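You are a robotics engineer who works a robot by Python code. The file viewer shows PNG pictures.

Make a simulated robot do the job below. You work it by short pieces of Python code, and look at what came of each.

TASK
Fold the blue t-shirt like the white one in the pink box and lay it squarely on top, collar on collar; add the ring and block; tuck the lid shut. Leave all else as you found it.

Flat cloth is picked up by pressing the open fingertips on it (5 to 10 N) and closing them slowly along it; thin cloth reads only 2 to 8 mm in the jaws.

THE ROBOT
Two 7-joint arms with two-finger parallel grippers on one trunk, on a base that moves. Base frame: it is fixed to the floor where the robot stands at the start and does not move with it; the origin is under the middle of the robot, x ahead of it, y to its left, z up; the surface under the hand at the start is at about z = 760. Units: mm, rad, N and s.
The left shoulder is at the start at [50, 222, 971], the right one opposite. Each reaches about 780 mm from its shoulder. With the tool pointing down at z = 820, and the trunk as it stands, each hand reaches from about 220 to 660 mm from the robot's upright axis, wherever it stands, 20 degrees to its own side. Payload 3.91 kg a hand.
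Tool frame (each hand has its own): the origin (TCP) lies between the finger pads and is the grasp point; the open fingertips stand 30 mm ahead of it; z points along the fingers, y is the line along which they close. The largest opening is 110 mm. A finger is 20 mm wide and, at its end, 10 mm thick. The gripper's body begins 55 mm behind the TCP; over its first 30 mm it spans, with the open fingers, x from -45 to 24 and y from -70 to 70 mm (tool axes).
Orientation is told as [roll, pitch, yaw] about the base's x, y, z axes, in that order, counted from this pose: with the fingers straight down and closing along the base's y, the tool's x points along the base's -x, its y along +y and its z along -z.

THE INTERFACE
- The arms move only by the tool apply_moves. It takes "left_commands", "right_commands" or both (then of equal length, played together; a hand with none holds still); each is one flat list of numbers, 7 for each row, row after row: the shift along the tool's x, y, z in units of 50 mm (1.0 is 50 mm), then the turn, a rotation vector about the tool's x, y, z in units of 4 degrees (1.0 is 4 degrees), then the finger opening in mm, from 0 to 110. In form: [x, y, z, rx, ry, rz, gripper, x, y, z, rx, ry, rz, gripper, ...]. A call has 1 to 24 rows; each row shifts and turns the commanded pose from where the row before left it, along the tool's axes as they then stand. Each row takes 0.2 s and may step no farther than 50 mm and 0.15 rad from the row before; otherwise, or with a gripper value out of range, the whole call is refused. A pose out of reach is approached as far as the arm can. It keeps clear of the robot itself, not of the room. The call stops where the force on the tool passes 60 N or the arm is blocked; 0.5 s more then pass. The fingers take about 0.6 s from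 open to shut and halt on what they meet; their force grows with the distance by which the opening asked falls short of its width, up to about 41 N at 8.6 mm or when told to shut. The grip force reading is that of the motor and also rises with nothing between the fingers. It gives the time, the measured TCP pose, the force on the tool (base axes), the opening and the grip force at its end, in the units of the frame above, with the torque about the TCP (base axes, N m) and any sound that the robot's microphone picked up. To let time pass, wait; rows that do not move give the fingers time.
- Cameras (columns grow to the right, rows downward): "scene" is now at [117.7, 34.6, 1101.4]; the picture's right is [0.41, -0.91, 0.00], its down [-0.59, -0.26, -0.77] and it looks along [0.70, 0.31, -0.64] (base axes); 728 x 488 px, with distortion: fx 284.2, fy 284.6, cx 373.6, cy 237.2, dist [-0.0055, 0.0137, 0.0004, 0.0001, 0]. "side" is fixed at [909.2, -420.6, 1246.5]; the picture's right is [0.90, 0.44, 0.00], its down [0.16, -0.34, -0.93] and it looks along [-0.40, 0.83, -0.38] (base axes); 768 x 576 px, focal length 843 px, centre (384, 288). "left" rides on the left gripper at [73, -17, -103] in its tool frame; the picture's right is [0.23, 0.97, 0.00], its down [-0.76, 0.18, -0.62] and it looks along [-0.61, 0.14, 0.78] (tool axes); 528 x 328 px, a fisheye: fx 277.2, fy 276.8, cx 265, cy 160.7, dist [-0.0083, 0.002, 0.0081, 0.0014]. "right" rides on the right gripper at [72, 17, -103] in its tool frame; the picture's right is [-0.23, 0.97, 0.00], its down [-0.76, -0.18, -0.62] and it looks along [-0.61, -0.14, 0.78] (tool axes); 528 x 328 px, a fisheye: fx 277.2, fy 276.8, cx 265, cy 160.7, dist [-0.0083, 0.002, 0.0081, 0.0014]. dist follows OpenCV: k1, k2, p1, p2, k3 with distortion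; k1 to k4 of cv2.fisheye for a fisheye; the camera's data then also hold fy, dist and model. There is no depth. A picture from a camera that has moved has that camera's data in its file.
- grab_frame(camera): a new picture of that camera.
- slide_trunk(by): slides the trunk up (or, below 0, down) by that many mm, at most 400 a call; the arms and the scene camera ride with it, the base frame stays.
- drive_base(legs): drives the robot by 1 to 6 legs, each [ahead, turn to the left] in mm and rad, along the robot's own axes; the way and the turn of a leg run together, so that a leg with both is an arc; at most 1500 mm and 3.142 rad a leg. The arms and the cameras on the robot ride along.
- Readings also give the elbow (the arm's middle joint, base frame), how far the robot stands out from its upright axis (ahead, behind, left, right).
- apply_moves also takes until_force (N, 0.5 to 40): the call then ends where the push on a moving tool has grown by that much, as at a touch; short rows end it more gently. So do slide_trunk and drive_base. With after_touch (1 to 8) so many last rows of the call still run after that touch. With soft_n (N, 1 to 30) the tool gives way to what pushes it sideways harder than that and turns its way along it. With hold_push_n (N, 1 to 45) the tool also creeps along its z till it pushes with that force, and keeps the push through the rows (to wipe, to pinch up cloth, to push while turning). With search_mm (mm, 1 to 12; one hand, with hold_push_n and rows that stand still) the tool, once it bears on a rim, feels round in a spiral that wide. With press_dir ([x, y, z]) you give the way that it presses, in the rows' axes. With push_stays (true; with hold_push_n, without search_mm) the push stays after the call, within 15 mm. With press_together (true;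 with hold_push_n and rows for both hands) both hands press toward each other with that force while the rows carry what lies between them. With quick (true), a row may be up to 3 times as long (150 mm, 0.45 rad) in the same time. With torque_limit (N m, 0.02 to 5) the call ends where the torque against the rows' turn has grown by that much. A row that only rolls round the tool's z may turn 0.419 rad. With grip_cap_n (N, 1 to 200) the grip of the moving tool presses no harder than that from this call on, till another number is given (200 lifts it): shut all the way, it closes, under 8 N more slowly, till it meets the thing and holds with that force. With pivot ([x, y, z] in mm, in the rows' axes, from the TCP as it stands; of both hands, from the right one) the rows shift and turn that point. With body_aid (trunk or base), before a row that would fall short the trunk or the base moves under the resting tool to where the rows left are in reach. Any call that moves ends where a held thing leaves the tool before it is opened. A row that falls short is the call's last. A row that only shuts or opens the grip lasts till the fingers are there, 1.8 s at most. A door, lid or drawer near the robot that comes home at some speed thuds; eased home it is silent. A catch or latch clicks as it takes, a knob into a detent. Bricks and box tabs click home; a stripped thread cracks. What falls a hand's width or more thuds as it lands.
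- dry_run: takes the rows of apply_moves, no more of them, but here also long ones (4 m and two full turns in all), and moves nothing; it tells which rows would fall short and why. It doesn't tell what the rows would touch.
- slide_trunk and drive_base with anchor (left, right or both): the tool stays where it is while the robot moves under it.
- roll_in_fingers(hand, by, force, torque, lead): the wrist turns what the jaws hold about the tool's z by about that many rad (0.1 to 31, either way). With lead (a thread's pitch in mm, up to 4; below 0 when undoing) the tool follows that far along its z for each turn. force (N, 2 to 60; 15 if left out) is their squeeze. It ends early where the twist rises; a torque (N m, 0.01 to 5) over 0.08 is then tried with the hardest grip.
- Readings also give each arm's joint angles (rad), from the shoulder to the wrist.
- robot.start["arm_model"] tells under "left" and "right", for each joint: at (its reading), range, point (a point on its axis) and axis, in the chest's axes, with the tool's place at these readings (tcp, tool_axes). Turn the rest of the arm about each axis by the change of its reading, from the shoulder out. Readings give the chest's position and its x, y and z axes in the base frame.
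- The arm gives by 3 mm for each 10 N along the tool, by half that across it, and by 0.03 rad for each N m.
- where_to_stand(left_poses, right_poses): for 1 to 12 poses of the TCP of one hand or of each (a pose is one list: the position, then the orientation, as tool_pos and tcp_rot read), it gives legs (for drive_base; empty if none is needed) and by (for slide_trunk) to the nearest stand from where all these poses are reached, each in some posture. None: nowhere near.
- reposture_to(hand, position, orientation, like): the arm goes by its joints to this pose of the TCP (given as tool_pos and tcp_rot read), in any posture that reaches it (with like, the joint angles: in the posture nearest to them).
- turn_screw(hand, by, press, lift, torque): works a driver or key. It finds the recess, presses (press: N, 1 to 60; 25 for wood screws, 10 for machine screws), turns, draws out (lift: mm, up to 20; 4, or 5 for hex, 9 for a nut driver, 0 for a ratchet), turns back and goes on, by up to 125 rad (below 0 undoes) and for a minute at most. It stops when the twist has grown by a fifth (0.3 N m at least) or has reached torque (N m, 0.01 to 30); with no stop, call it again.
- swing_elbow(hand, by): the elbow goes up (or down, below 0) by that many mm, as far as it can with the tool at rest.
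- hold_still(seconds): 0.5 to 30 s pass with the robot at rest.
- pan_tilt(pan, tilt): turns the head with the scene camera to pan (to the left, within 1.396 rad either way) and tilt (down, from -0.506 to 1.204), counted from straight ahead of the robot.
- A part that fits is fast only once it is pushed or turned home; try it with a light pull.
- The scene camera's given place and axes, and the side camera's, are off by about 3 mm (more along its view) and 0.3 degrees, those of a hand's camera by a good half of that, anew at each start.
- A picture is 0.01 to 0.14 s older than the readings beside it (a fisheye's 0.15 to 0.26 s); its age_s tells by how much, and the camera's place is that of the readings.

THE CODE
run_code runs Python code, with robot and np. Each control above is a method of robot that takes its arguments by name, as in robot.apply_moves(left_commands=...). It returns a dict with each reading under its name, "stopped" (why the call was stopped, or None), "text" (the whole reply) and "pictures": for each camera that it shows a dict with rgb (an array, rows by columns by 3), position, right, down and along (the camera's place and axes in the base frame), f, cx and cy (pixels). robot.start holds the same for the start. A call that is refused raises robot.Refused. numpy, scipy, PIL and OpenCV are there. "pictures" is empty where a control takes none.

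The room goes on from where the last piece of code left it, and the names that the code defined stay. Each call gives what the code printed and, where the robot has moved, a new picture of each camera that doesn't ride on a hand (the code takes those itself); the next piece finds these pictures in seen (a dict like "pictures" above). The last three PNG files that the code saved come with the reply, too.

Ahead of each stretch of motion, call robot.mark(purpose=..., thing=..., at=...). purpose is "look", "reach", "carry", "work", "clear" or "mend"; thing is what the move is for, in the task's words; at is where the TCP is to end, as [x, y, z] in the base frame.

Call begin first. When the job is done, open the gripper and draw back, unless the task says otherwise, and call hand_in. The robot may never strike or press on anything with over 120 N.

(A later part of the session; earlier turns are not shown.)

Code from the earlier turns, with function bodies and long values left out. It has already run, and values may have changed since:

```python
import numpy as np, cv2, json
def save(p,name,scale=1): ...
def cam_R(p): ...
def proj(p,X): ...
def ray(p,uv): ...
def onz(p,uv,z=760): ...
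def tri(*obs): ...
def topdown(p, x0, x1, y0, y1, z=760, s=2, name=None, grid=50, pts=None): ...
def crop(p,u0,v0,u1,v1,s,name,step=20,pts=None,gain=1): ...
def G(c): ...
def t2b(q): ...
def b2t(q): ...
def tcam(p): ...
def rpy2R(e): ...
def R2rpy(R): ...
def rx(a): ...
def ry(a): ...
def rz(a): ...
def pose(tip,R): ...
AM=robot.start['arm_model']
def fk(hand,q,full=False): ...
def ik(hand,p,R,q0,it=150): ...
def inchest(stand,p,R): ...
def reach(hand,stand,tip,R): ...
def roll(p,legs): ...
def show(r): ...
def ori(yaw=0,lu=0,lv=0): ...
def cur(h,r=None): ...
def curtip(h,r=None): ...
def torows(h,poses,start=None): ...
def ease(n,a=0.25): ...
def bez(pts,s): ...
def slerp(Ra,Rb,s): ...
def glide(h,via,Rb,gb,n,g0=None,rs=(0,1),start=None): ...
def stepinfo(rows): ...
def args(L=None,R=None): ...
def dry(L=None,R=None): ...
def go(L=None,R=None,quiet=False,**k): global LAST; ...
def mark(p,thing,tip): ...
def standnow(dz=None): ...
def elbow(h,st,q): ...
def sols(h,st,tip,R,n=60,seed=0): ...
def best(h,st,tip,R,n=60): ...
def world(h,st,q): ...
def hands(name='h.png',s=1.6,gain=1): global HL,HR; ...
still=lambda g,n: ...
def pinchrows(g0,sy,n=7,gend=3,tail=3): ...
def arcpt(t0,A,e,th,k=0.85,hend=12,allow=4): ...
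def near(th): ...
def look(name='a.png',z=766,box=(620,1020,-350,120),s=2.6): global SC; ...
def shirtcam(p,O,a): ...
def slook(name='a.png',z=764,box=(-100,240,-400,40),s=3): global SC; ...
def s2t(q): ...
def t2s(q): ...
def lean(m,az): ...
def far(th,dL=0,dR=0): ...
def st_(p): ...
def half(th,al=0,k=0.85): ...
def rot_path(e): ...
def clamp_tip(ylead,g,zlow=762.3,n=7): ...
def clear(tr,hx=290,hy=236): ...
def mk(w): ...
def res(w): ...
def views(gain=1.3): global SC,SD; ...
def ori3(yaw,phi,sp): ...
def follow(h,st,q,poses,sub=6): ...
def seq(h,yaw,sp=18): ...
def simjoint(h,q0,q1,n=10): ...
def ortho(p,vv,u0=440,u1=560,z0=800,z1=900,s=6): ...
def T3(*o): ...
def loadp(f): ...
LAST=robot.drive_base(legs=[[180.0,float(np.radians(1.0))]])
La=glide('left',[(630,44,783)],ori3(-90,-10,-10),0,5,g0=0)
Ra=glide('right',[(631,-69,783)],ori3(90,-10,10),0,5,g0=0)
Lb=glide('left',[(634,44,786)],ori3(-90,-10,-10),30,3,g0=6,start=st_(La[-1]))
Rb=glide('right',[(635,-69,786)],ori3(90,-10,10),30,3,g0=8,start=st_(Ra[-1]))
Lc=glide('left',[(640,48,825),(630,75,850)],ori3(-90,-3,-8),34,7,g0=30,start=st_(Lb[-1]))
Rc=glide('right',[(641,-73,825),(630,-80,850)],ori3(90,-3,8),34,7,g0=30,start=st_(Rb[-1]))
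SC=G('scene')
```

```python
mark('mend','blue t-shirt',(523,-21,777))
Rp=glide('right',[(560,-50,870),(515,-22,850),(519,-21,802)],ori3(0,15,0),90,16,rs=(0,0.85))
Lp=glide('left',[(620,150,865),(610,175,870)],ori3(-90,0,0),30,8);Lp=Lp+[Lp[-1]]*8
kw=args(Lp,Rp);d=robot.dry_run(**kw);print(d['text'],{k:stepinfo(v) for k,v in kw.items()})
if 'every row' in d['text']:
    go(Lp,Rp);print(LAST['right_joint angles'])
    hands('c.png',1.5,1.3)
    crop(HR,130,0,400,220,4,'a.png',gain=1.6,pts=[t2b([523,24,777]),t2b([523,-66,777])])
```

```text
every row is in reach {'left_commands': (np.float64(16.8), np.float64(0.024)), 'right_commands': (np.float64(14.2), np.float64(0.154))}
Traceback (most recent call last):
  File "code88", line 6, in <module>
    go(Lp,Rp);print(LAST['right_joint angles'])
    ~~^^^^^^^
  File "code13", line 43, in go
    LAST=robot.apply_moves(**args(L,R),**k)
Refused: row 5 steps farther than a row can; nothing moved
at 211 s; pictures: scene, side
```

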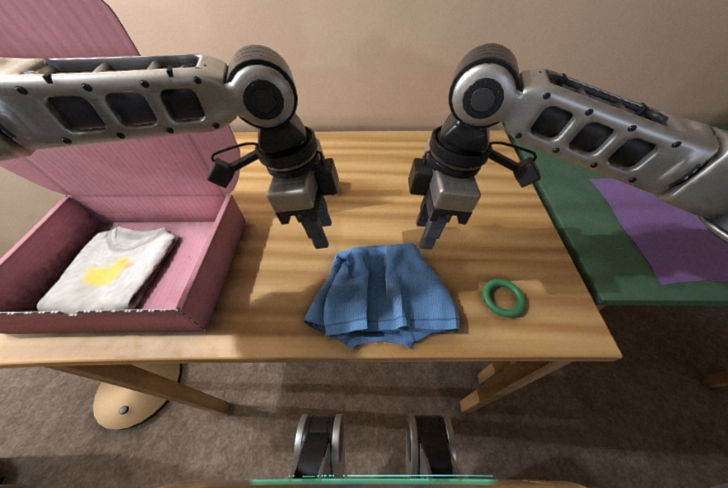

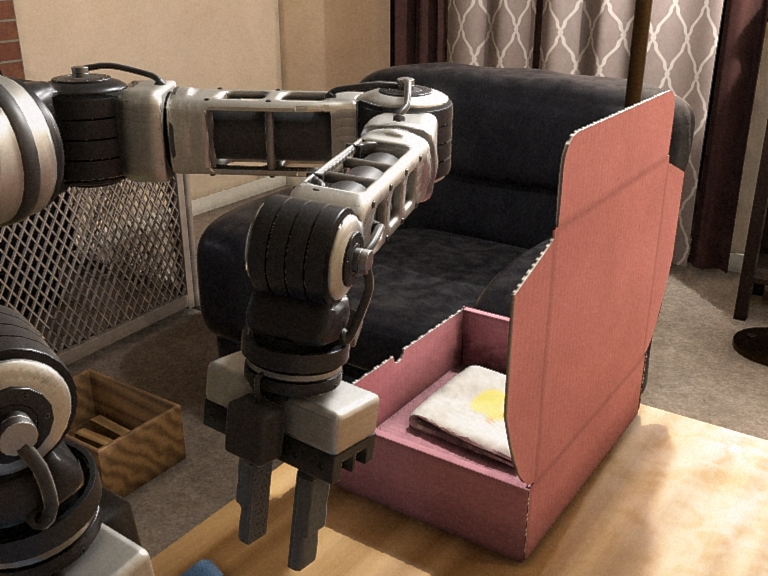

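```python
Rp=glide('right',[(560,-50,870),(515,-22,850),(519,-21,802)],ori3(0,15,0),90,17,rs=(0,0.88))
Lp=Lp+[Lp[-1]]
go(Lp,Rp);print(LAST['right_joint angles'])
hands('c.png',1.5,1.3)
crop(HR,130,0,400,220,4,'a.png',gain=1.6,pts=[t2b([523,24,777]),t2b([523,-66,777])])
```

```text
t 215.0 stopped None
left tip [609.4 175.1 869.4] z [-0.01, -0.0, -1.0] y [1.0, -0.0, -0.01] F [-0.4 -0.4  0. ] gap 31.5 gf 0.1 elb [ 489.1  437.1 1098. ]
right tip [518.7 -21.7 801.7] z [0.26, 0.0, -0.97] y [-0.01, 1.0, 0.0] F [-1.2 -1.4  1.1] gap 89.9 gf 0.1 elb [ 569.6 -289.1 1010. ]
stand [234.5  -3. ] 0.12 chest z 1081.3
[1.332, 0.283, -1.667, 2.297, 1.054, -1.714, 1.995]
at 215 s; pictures: scene, side, c.png, a.png
```

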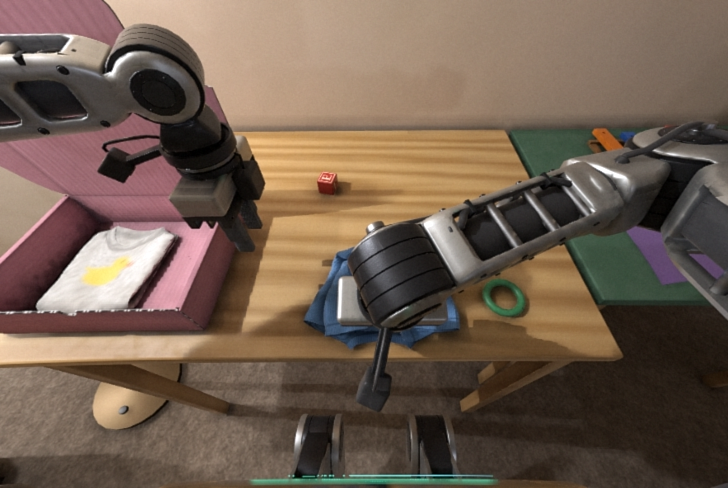

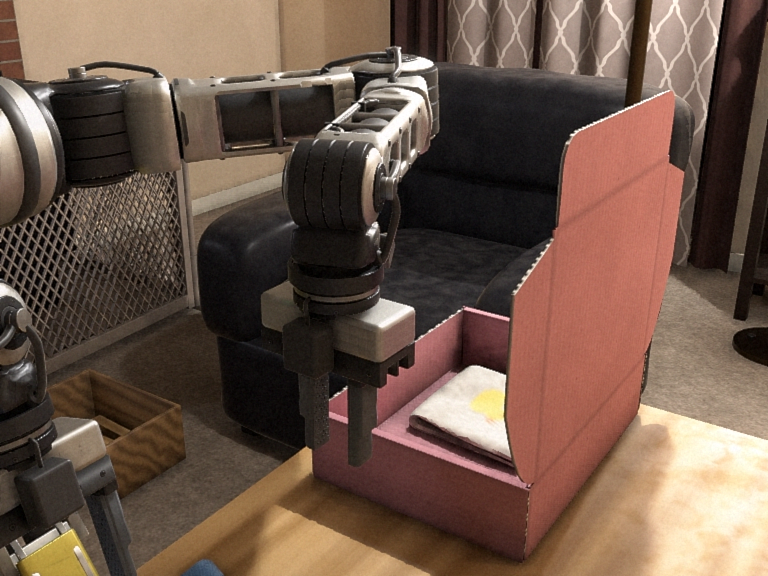

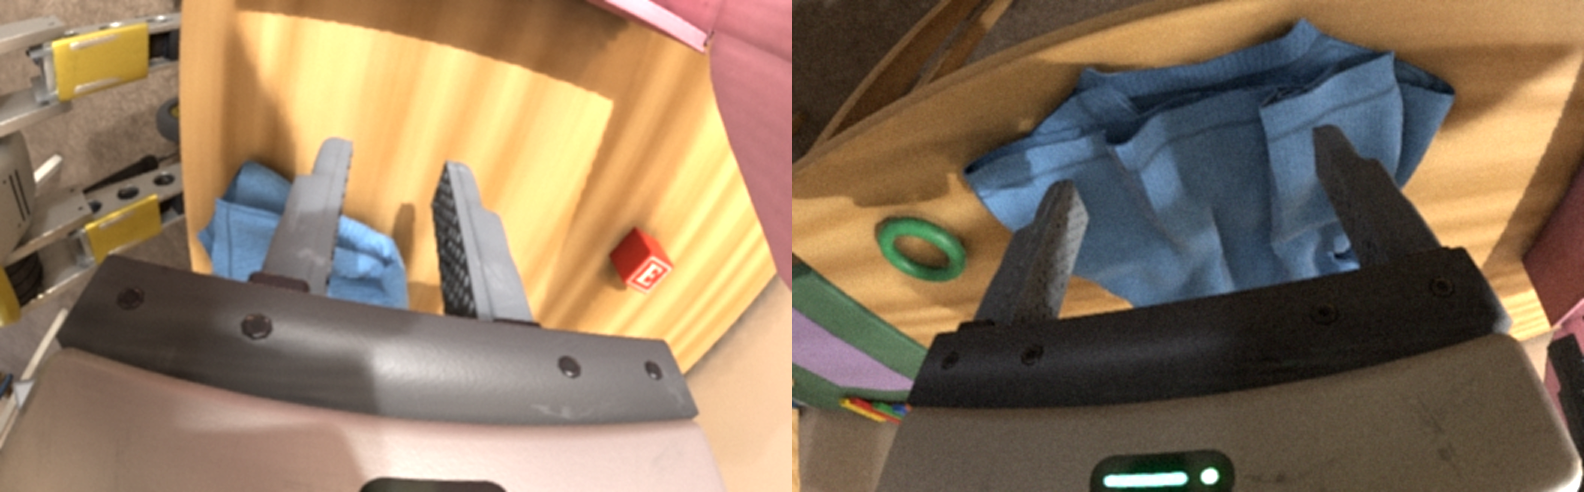

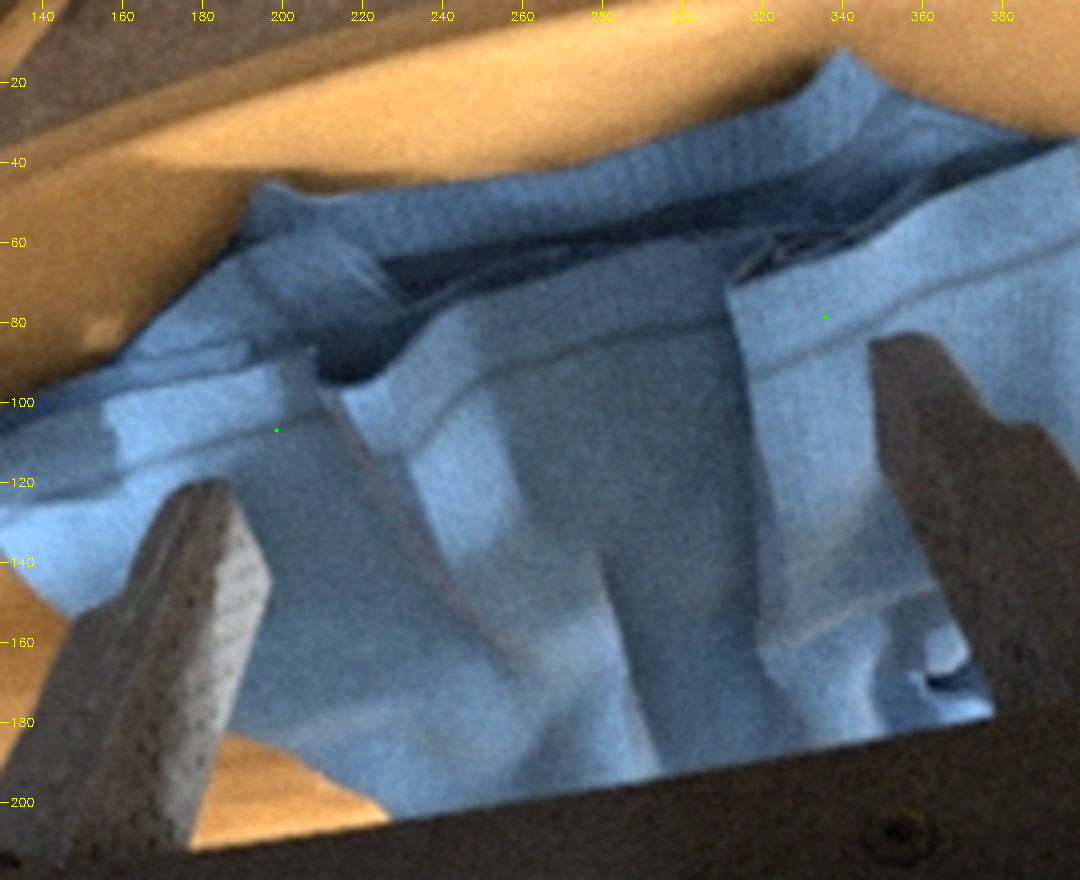

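```python
R15=ori3(0,15,0)
a=glide('right',[(524,-21,777)],R15,90,3,g0=90)
b=[((524,-21,777),R15,g) for g in (78,64,50,38,26,15,6,0,0,0)]
go(None,a+b,grip_cap_n=15)
hands('c.png',1.5,1.4)
```

```text
t 230.9 stopped None
left tip [609.5 175.1 869.4] z [-0.01, -0.0, -1.0] y [1.0, -0.0, -0.01] F [-0.4 -0.4 -0.2] gap 31.5 gf 0.0 elb [ 489.1  437.1 1098. ]
right tip [524.  -20.8 776.8] z [0.26, -0.0, -0.97] y [0.0, 1.0, -0.0] F [ 0.1 -0.8  0.8] gap 2.4 gf 17.8 elb [ 565.9 -291.7  998. ]
stand [234.5  -3. ] 0.12 chest z 1081.3
at 232 s; pictures: scene, side, c.png
```

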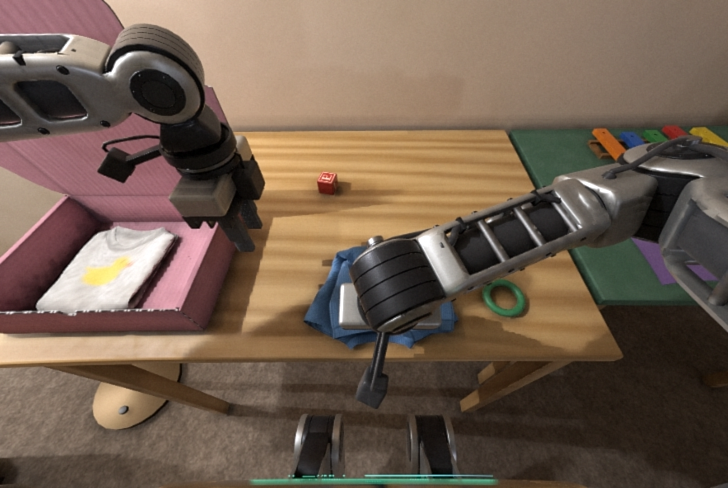

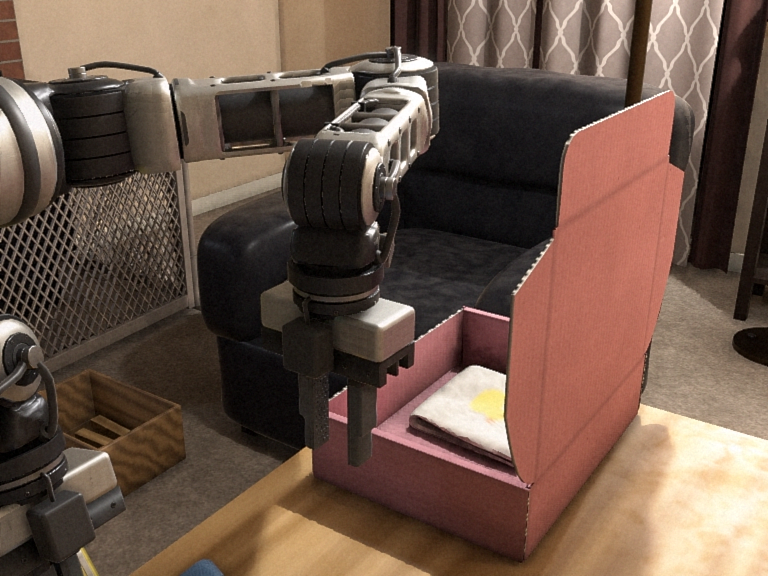

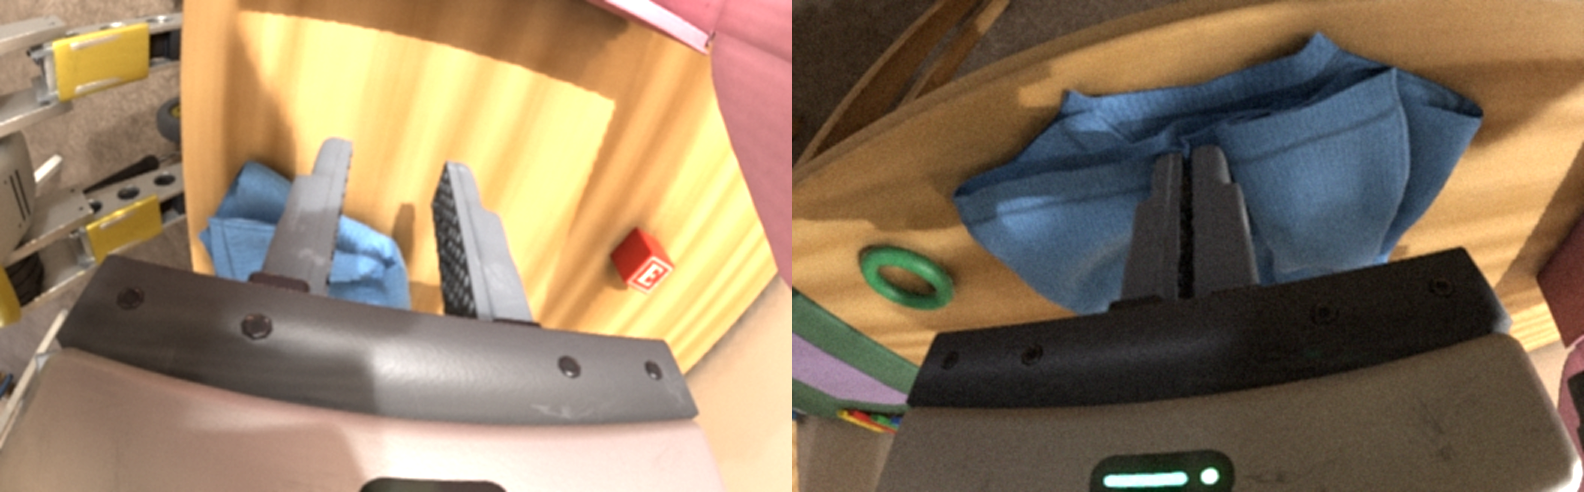

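```python
t0=curtip('right');print(t0)
def page(th,k=0.95,Rr=140,cu=664):
    return np.array([cu-Rr*np.cos(th),-21+4*th/np.pi,777+k*Rr*np.sin(th)])
Rp=[(page(np.radians(55)*e),ori3(0,15-14*e,0),0) for e in ease(8)]
go(None,Rp,grip_cap_n=200)
hands('c.png',1.5,1.4);SC=G('scene');crop(SC,270,200,480,380,5,'a.png',gain=1.3)
```

```text
[524.  -20.8 776.8]
t 233.7 stopped None
left tip [609.6 175.1 869.1] z [-0.01, -0.0, -1.0] y [1.0, -0.0, -0.01] F [-1.6  1.5  2.3] gap 31.5 gf 0.0 elb [ 489.1  437.1 1098. ]
right tip [583.6 -19.4 886.2] z [0.02, 0.0, -1.0] y [-0.0, 1.0, 0.0] F [-1.4 -0.   0.1] gap 2.0 gf 40.6 elb [ 573.9 -303.6 1056. ]
stand [234.5  -3. ] 0.12 chest z 1081.8
at 234 s; pictures: scene, side, c.png, a.png
```

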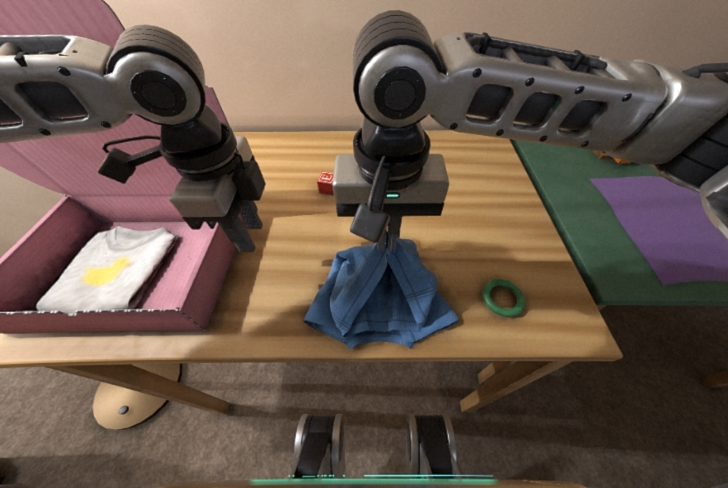

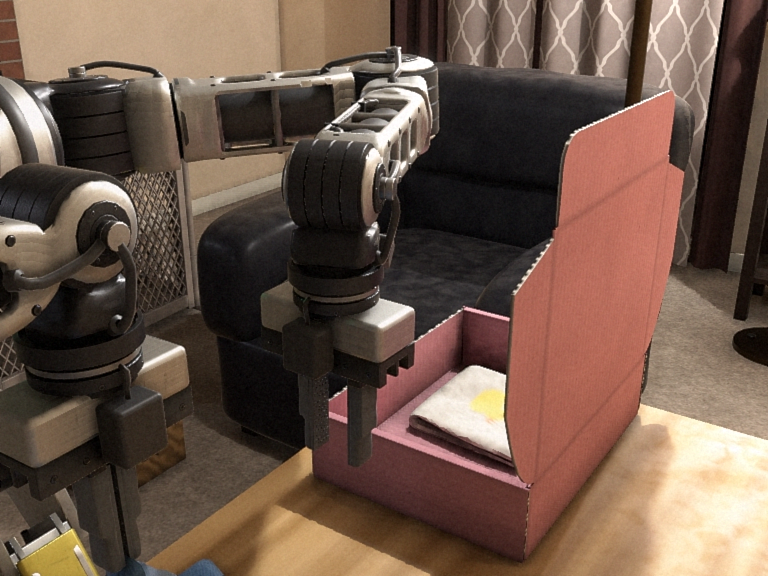

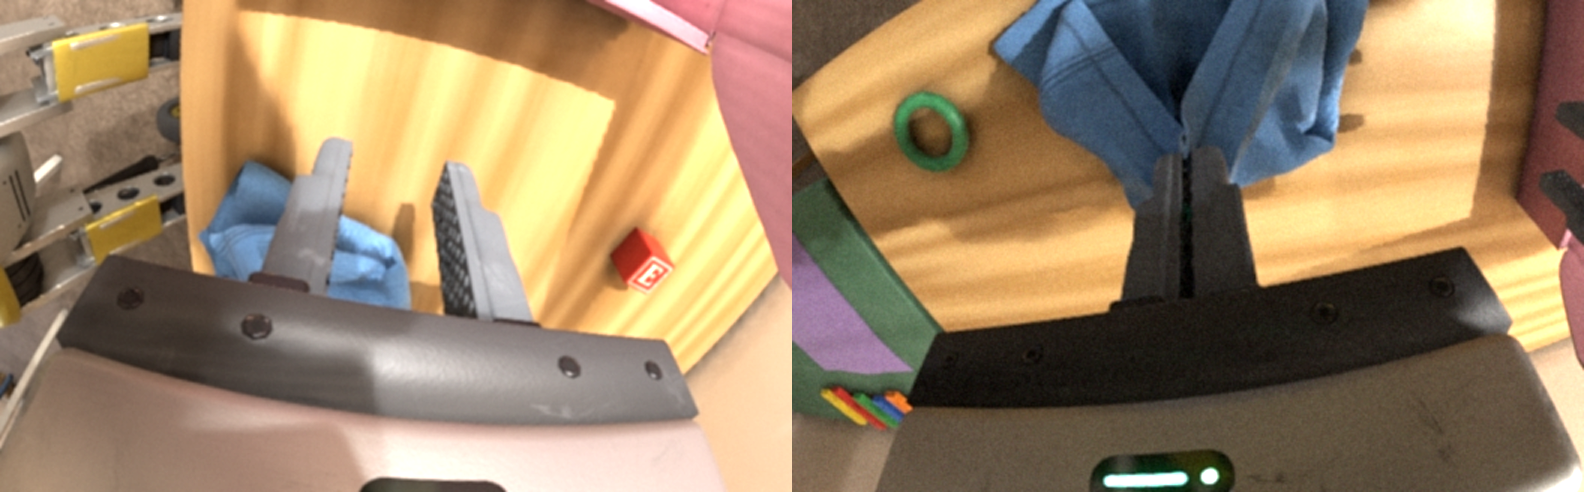

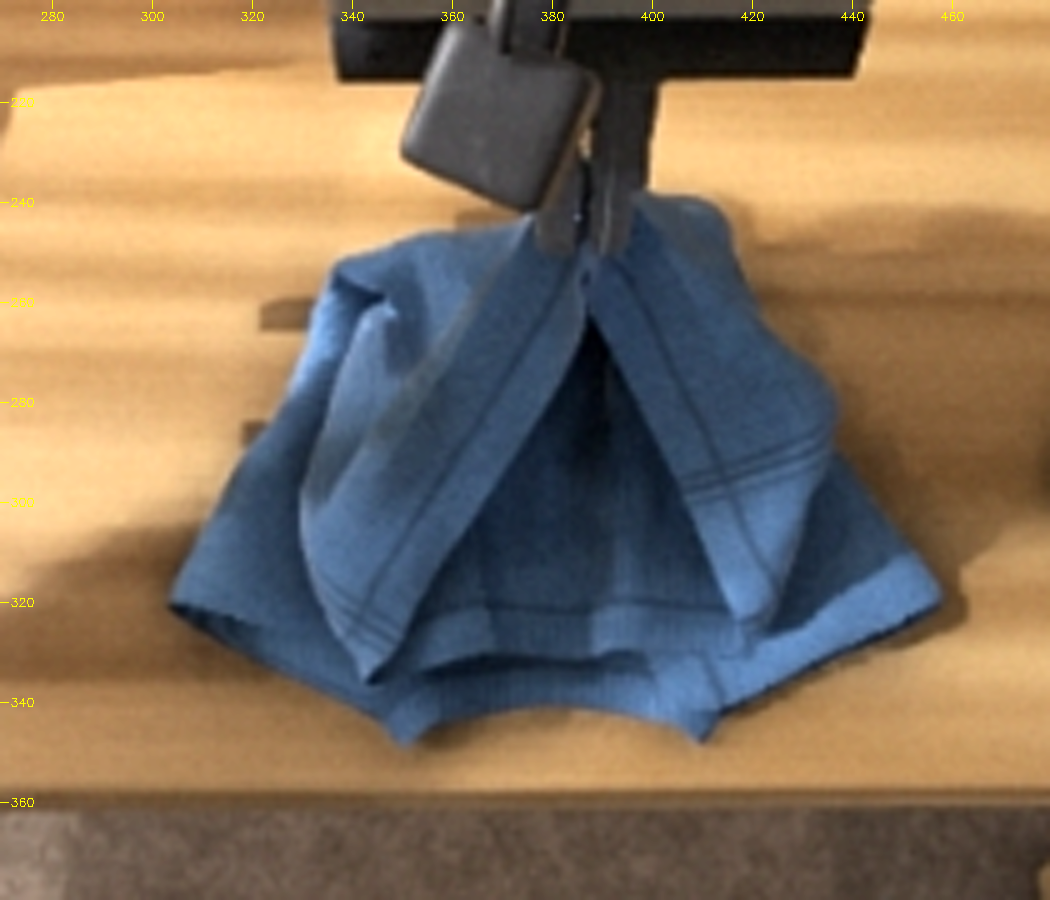

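```python
crop(SC,300,240,460,360,7,'a.png',step=10,gain=1.7)
crop(HL,110,90,290,215,6,'b.png',step=10,gain=1.1)
crop(HR,120,0,400,150,4.2,'c.png',gain=1.8)
```

```text
at 234 s; pictures: a.png, b.png, c.png
```

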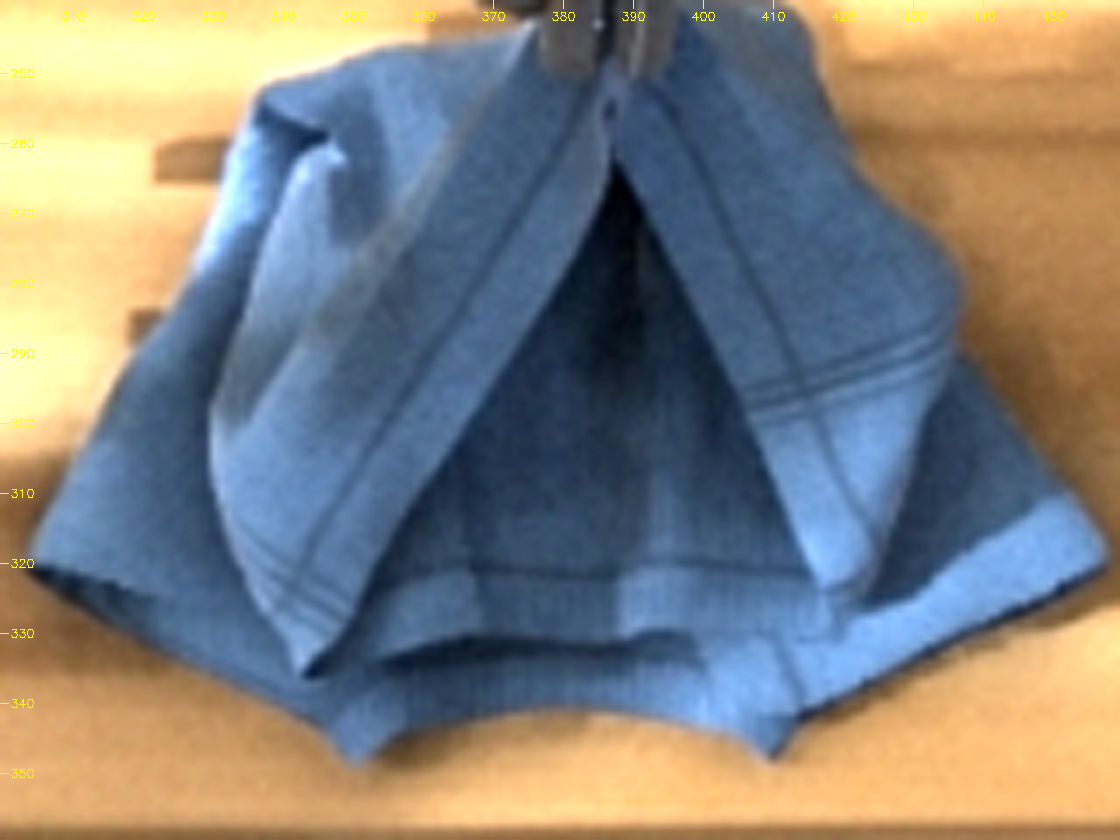

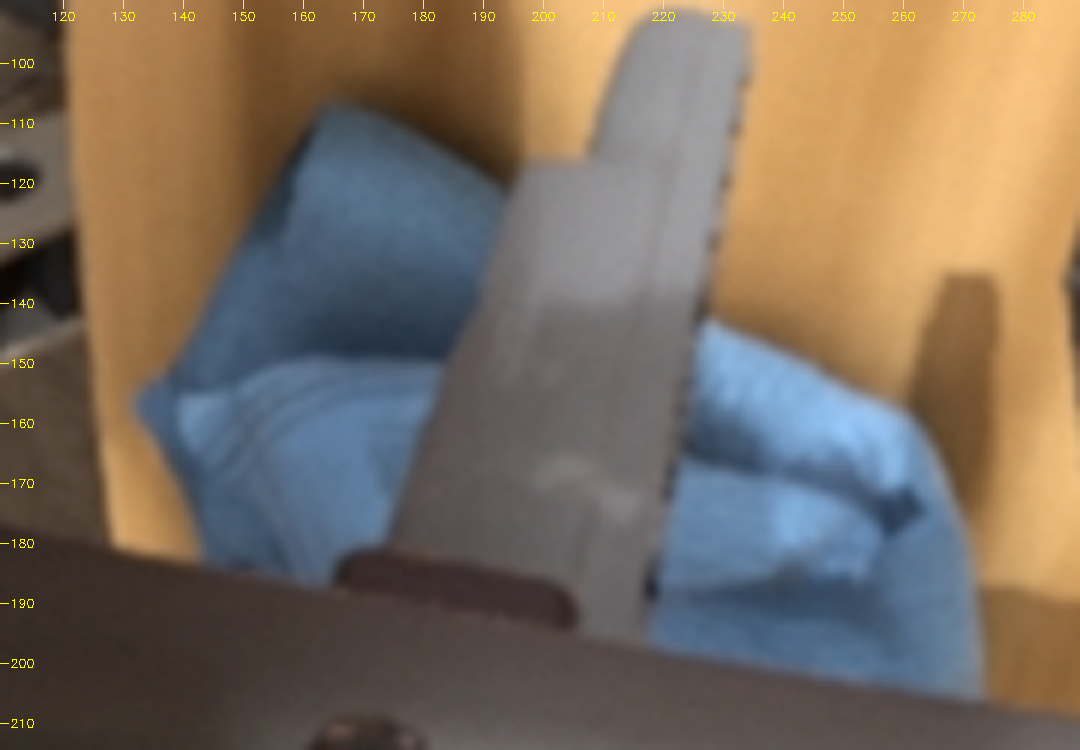

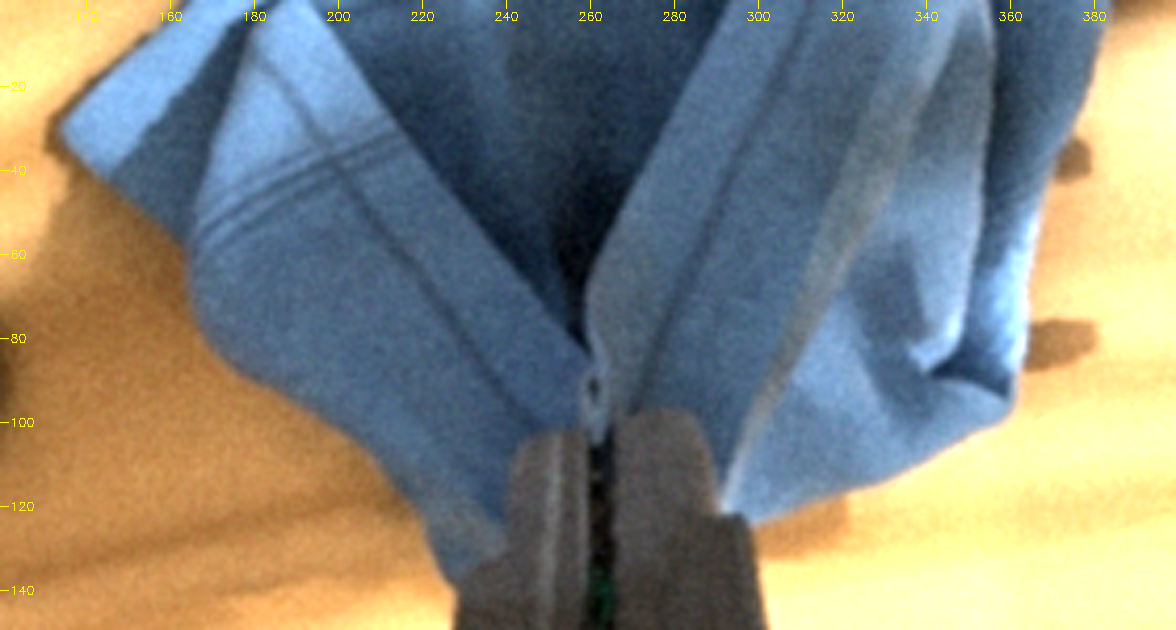

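```python
print('L seam x stitch',T3((SC,(341.5,324.5)),(HL,(150,164))))
print('L seam edge',T3((SC,(349,329)),(HL,(144,169))))
print('L V bottom',T3((SC,(343,335.5)),(HL,(139,156))))
print('R seam edge',T3((SC,(407,298)),(HR,(215,33))))
print('R seam x stitch',T3((SC,(414,294.5)),(HR,(200,38))))
print('L shoulder',T3((SC,(304,321)),(HL,(164,107))))
print('R shoulder',T3((SC,(457.5,319)),(HR,(134,31))))
print('R V',np.round(onz(tcam(SC),[(418,326)],775)))
```

```text
L seam x stitch (array([512.,  45., 785.]), ([1.4, 1.4],))
L seam edge (array([505.,  34., 784.]), ([2.5, 2.5],))
L V bottom (array([497.,  44., 776.]), ([3.6, 3.6],))
R seam edge (array([550., -54., 797.]), ([1.3, 1.3],))
R seam x stitch (array([547., -62., 813.]), ([1.4, 1.4],))
L shoulder (array([524., 107., 767.]), ([3.0, 3.0],))
R shoulder (array([ 527., -133.,  771.]), ([1.0, 1.0],))
R V [[515. -71. 775.]]
at 234 s; pictures: none, as the robot has not moved
```

```python
mark('mend','blue t-shirt',(550,140,865))
Rp=glide('right',[(605,-25,920),(622,-32,955)],ori3(0,-3,8),0,9,g0=0)
Lp=glide('left',[(570,165,870),(550,150,868)],ori3(-90,0,-42),50,9)
kw=args(Lp,Rp);d=robot.dry_run(**kw);print(d['text'],{k:stepinfo(v) for k,v in kw.items()})
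if 'every row' in d['text']:
    go(Lp,Rp);print(LAST['left_joint angles'])
    hands('c.png',1.5,1.3);SC=G('scene');crop(SC,280,170,480,370,5,'a.png',gain=1.6);SD=G('side')
```

```text
every row is in reach {'left_commands': (np.float64(9.2), np.float64(0.108)), 'right_commands': (np.float64(12.1), np.float64(0.023))}
t 236.7 stopped None
left tip [549.8 150.1 866.8] z [0.01, -0.67, -0.74] y [1.0, 0.0, 0.01] F [-1.2  1.7 -0.6] gap 48.5 gf 0.0 elb [ 355.9  508.9 1070. ]
right tip [622.4 -31.9 954.7] z [-0.05, 0.14, -0.99] y [0.01, 0.99, 0.14] F [-3.3  0.2  1.2] gap 2.0 gf 41.1 elb [ 565.9 -331.1 1091. ]
stand [234.5  -3. ] 0.12 chest z 1084.3
[1.356, 1.4, -1.559, 2.292, 1.958, -0.906, -0.894]
at 237 s; pictures: scene, side, c.png, a.png
```

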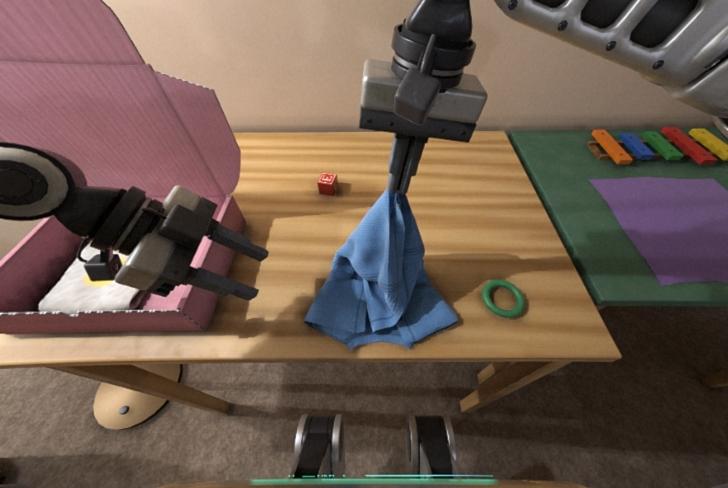

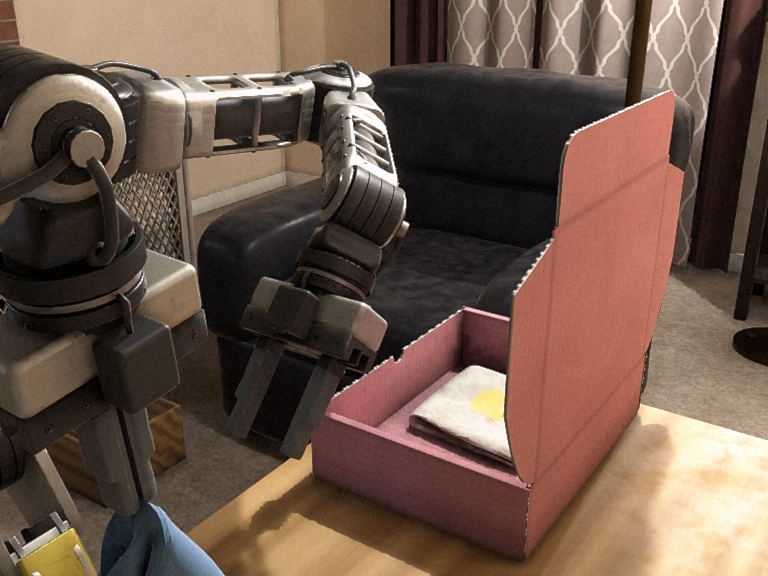

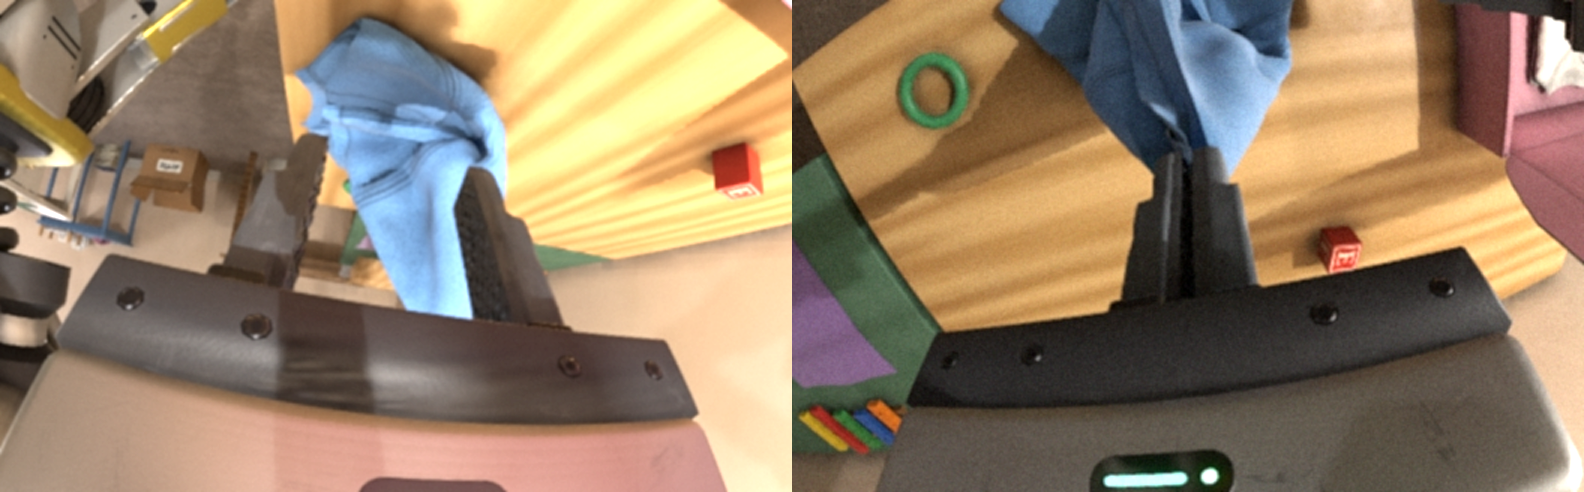

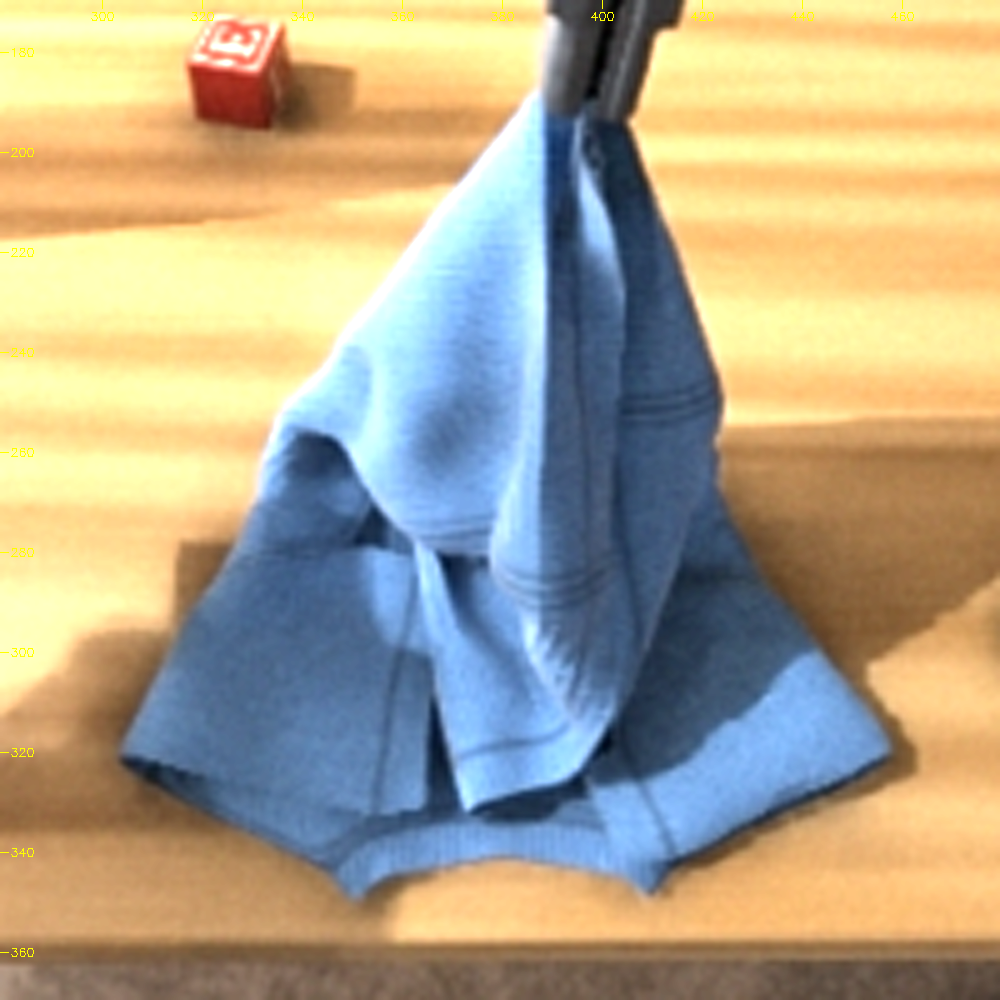

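```python
crop(HL,185,0,345,215,5,'b.png',step=10,gain=1.0)
crop(SC,345,220,435,345,8,'a.png',step=10,gain=1.5)
```

```text
at 237 s; pictures: b.png, a.png
```

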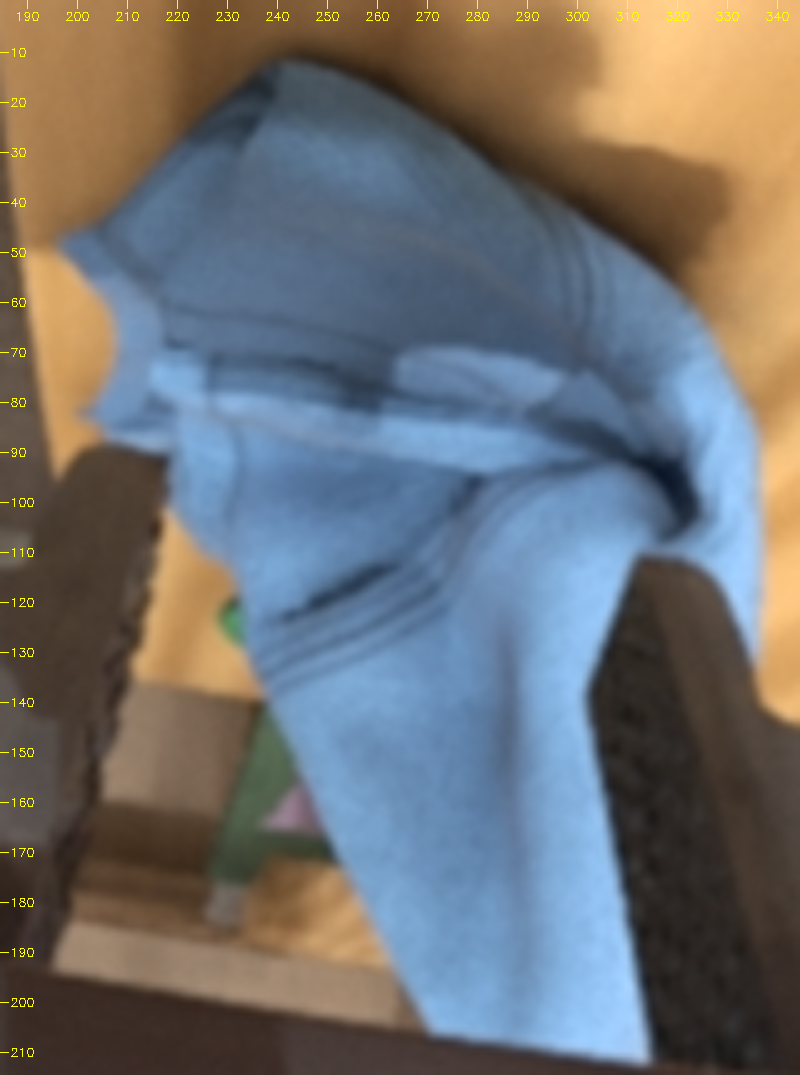

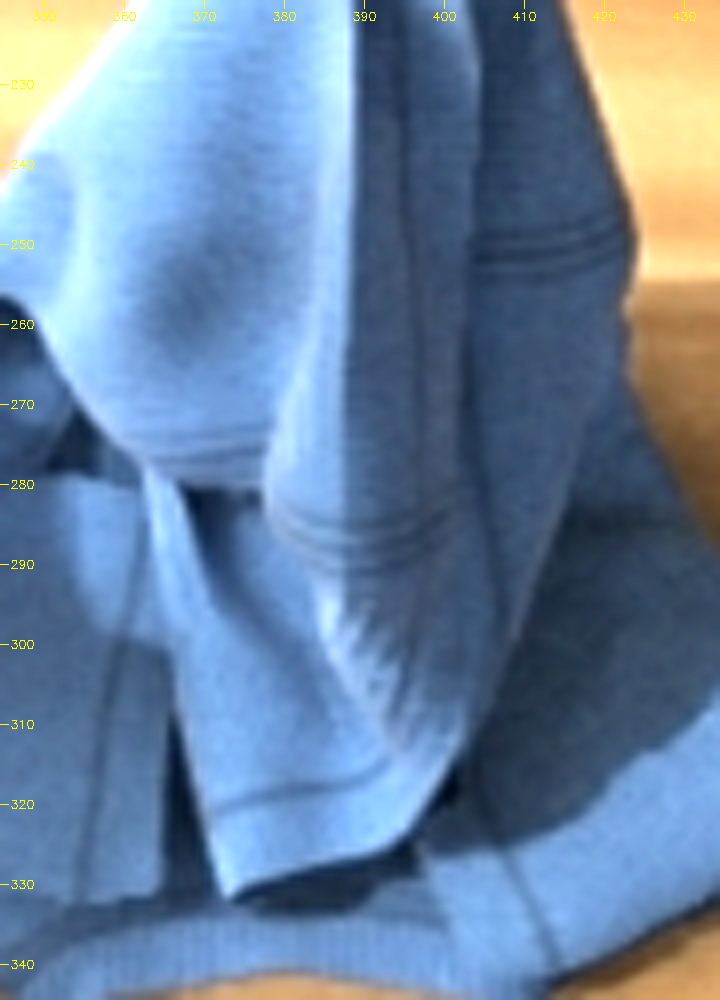

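```python
print('nose seam',T3((SC,(388,288)),(HL,(236,134))))
print('seam left of nose',T3((SC,(378,283)),(HL,(250,127))))
print('seam far',T3((SC,(362,276)),(HL,(278,105))))
print('back hem corner',T3((SC,(373,331)),(HL,(220,82))))
print('back hem stitch',T3((SC,(371,320.5)),(HL,(232,85))))
print('back hem right',T3((SC,(397,323)),(HL,(224,109))))
print('cuff corner',T3((SC,(364,331)),(HL,(214,71))))
print('cuff stitch',T3((SC,(355,332)),(HL,(217,61))))
print('cuff far',T3((SC,(363,280)),(HL,(298,75))))
crop(HR,170,0,350,110,6.5,'a.png',step=10,gain=1.9)
```

```text
nose seam (array([543., -24., 837.]), ([3.3, 3.3],))
seam left of nose (array([557., -10., 829.]), ([2.6, 2.6],))
seam far (array([582.,  15., 806.]), ([3.1, 3.1],))
back hem corner (array([508.,  -3., 781.]), ([2.3, 2.3],))
back hem stitch (array([523.,  -0., 783.]), ([2.0, 2.0],))
back hem right (array([516., -38., 800.]), ([4.9, 4.9],))
cuff corner (array([505.,  11., 777.]), ([2.6, 2.6],))
cuff stitch (array([506.,  25., 771.]), ([2.0, 2.0],))
cuff far (array([599.,  15., 763.]), ([2.7, 2.7],))
at 237 s; pictures: a.png
```

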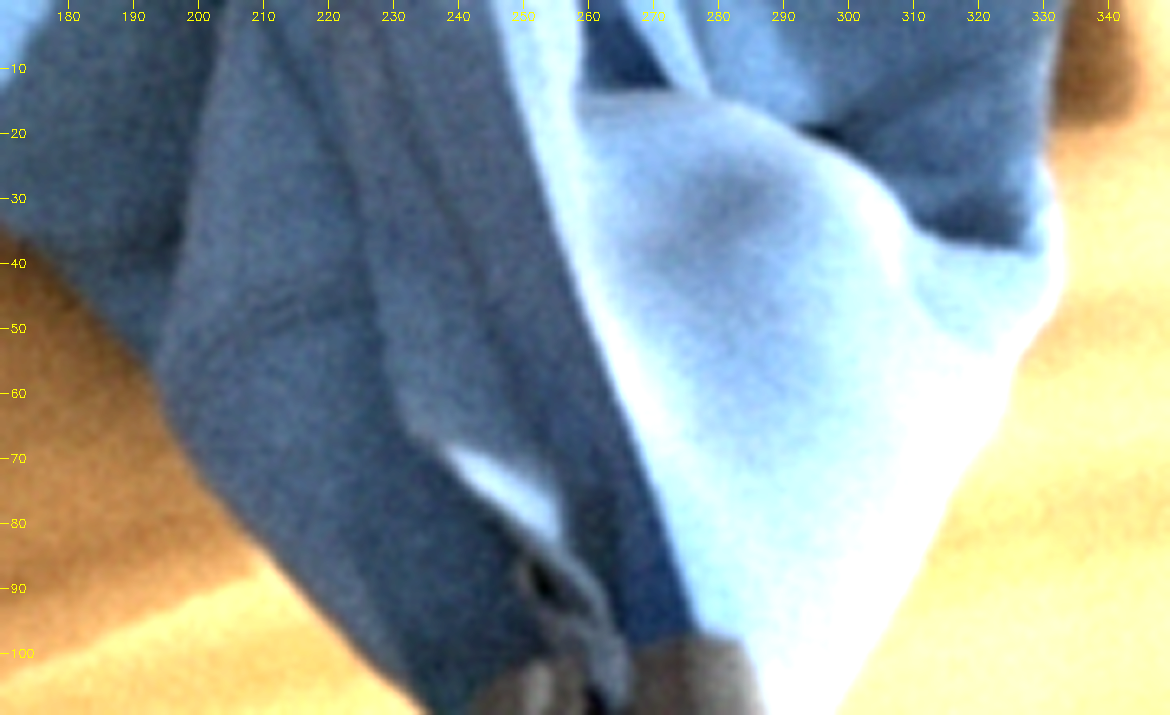

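```python
mark('mend','blue t-shirt',(805,-35,810))
LAST=robot.drive_base(legs=[[55.0,0.0]]);show(LAST)
Rp=glide('right',[(775,-35,915),(800,-35,820)],ori3(0,-6,10),0,11,g0=0)
kw=args(None,Rp);d=robot.dry_run(**kw);print(d['text'],{k:stepinfo(v) for k,v in kw.items()})
if 'every row' in d['text']:
    go(None,Rp)
hands('c.png',1.5,1.3);SC=G('scene');crop(SC,270,190,490,410,5,'a.png',gain=1.4);SD=G('side')
```

```text
t 238.1 stopped None
left tip [603.6 150.2 867.5] z [0.01, -0.67, -0.74] y [1.0, 0.0, 0.01] F [-1.4  0.8  0.7] gap 48.5 gf 0.0 elb [ 409.5  509.  1070. ]
right tip [675.8 -31.8 954.6] z [-0.05, 0.14, -0.99] y [0.01, 0.99, 0.14] F [-2.1  0.1  1.9] gap 2.0 gf 41.5 elb [ 619.5 -331.1 1091. ]
stand [289.    0.1] 0.06 chest z 1084.2
every row is in reach {'right_commands': (np.float64(23.3), np.float64(0.007))}
t 241.4 stopped None
left tip [603.5 150.2 867.4] z [0.01, -0.67, -0.74] y [1.0, 0.0, 0.01] F [-1.  -0.1  0.9] gap 48.5 gf 0.1 elb [ 409.5  509.  1069. ]
right tip [800.2 -35.2 820.6] z [-0.1, 0.17, -0.98] y [0.01, 0.99, 0.17] F [-1.3  0.5  0.7] gap 2.0 gf 40.9 elb [ 627.9 -286.3 1032. ]
stand [289.2   0.1] 0.06 chest z 1084.0
at 241 s; pictures: scene, side, c.png, a.png
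```

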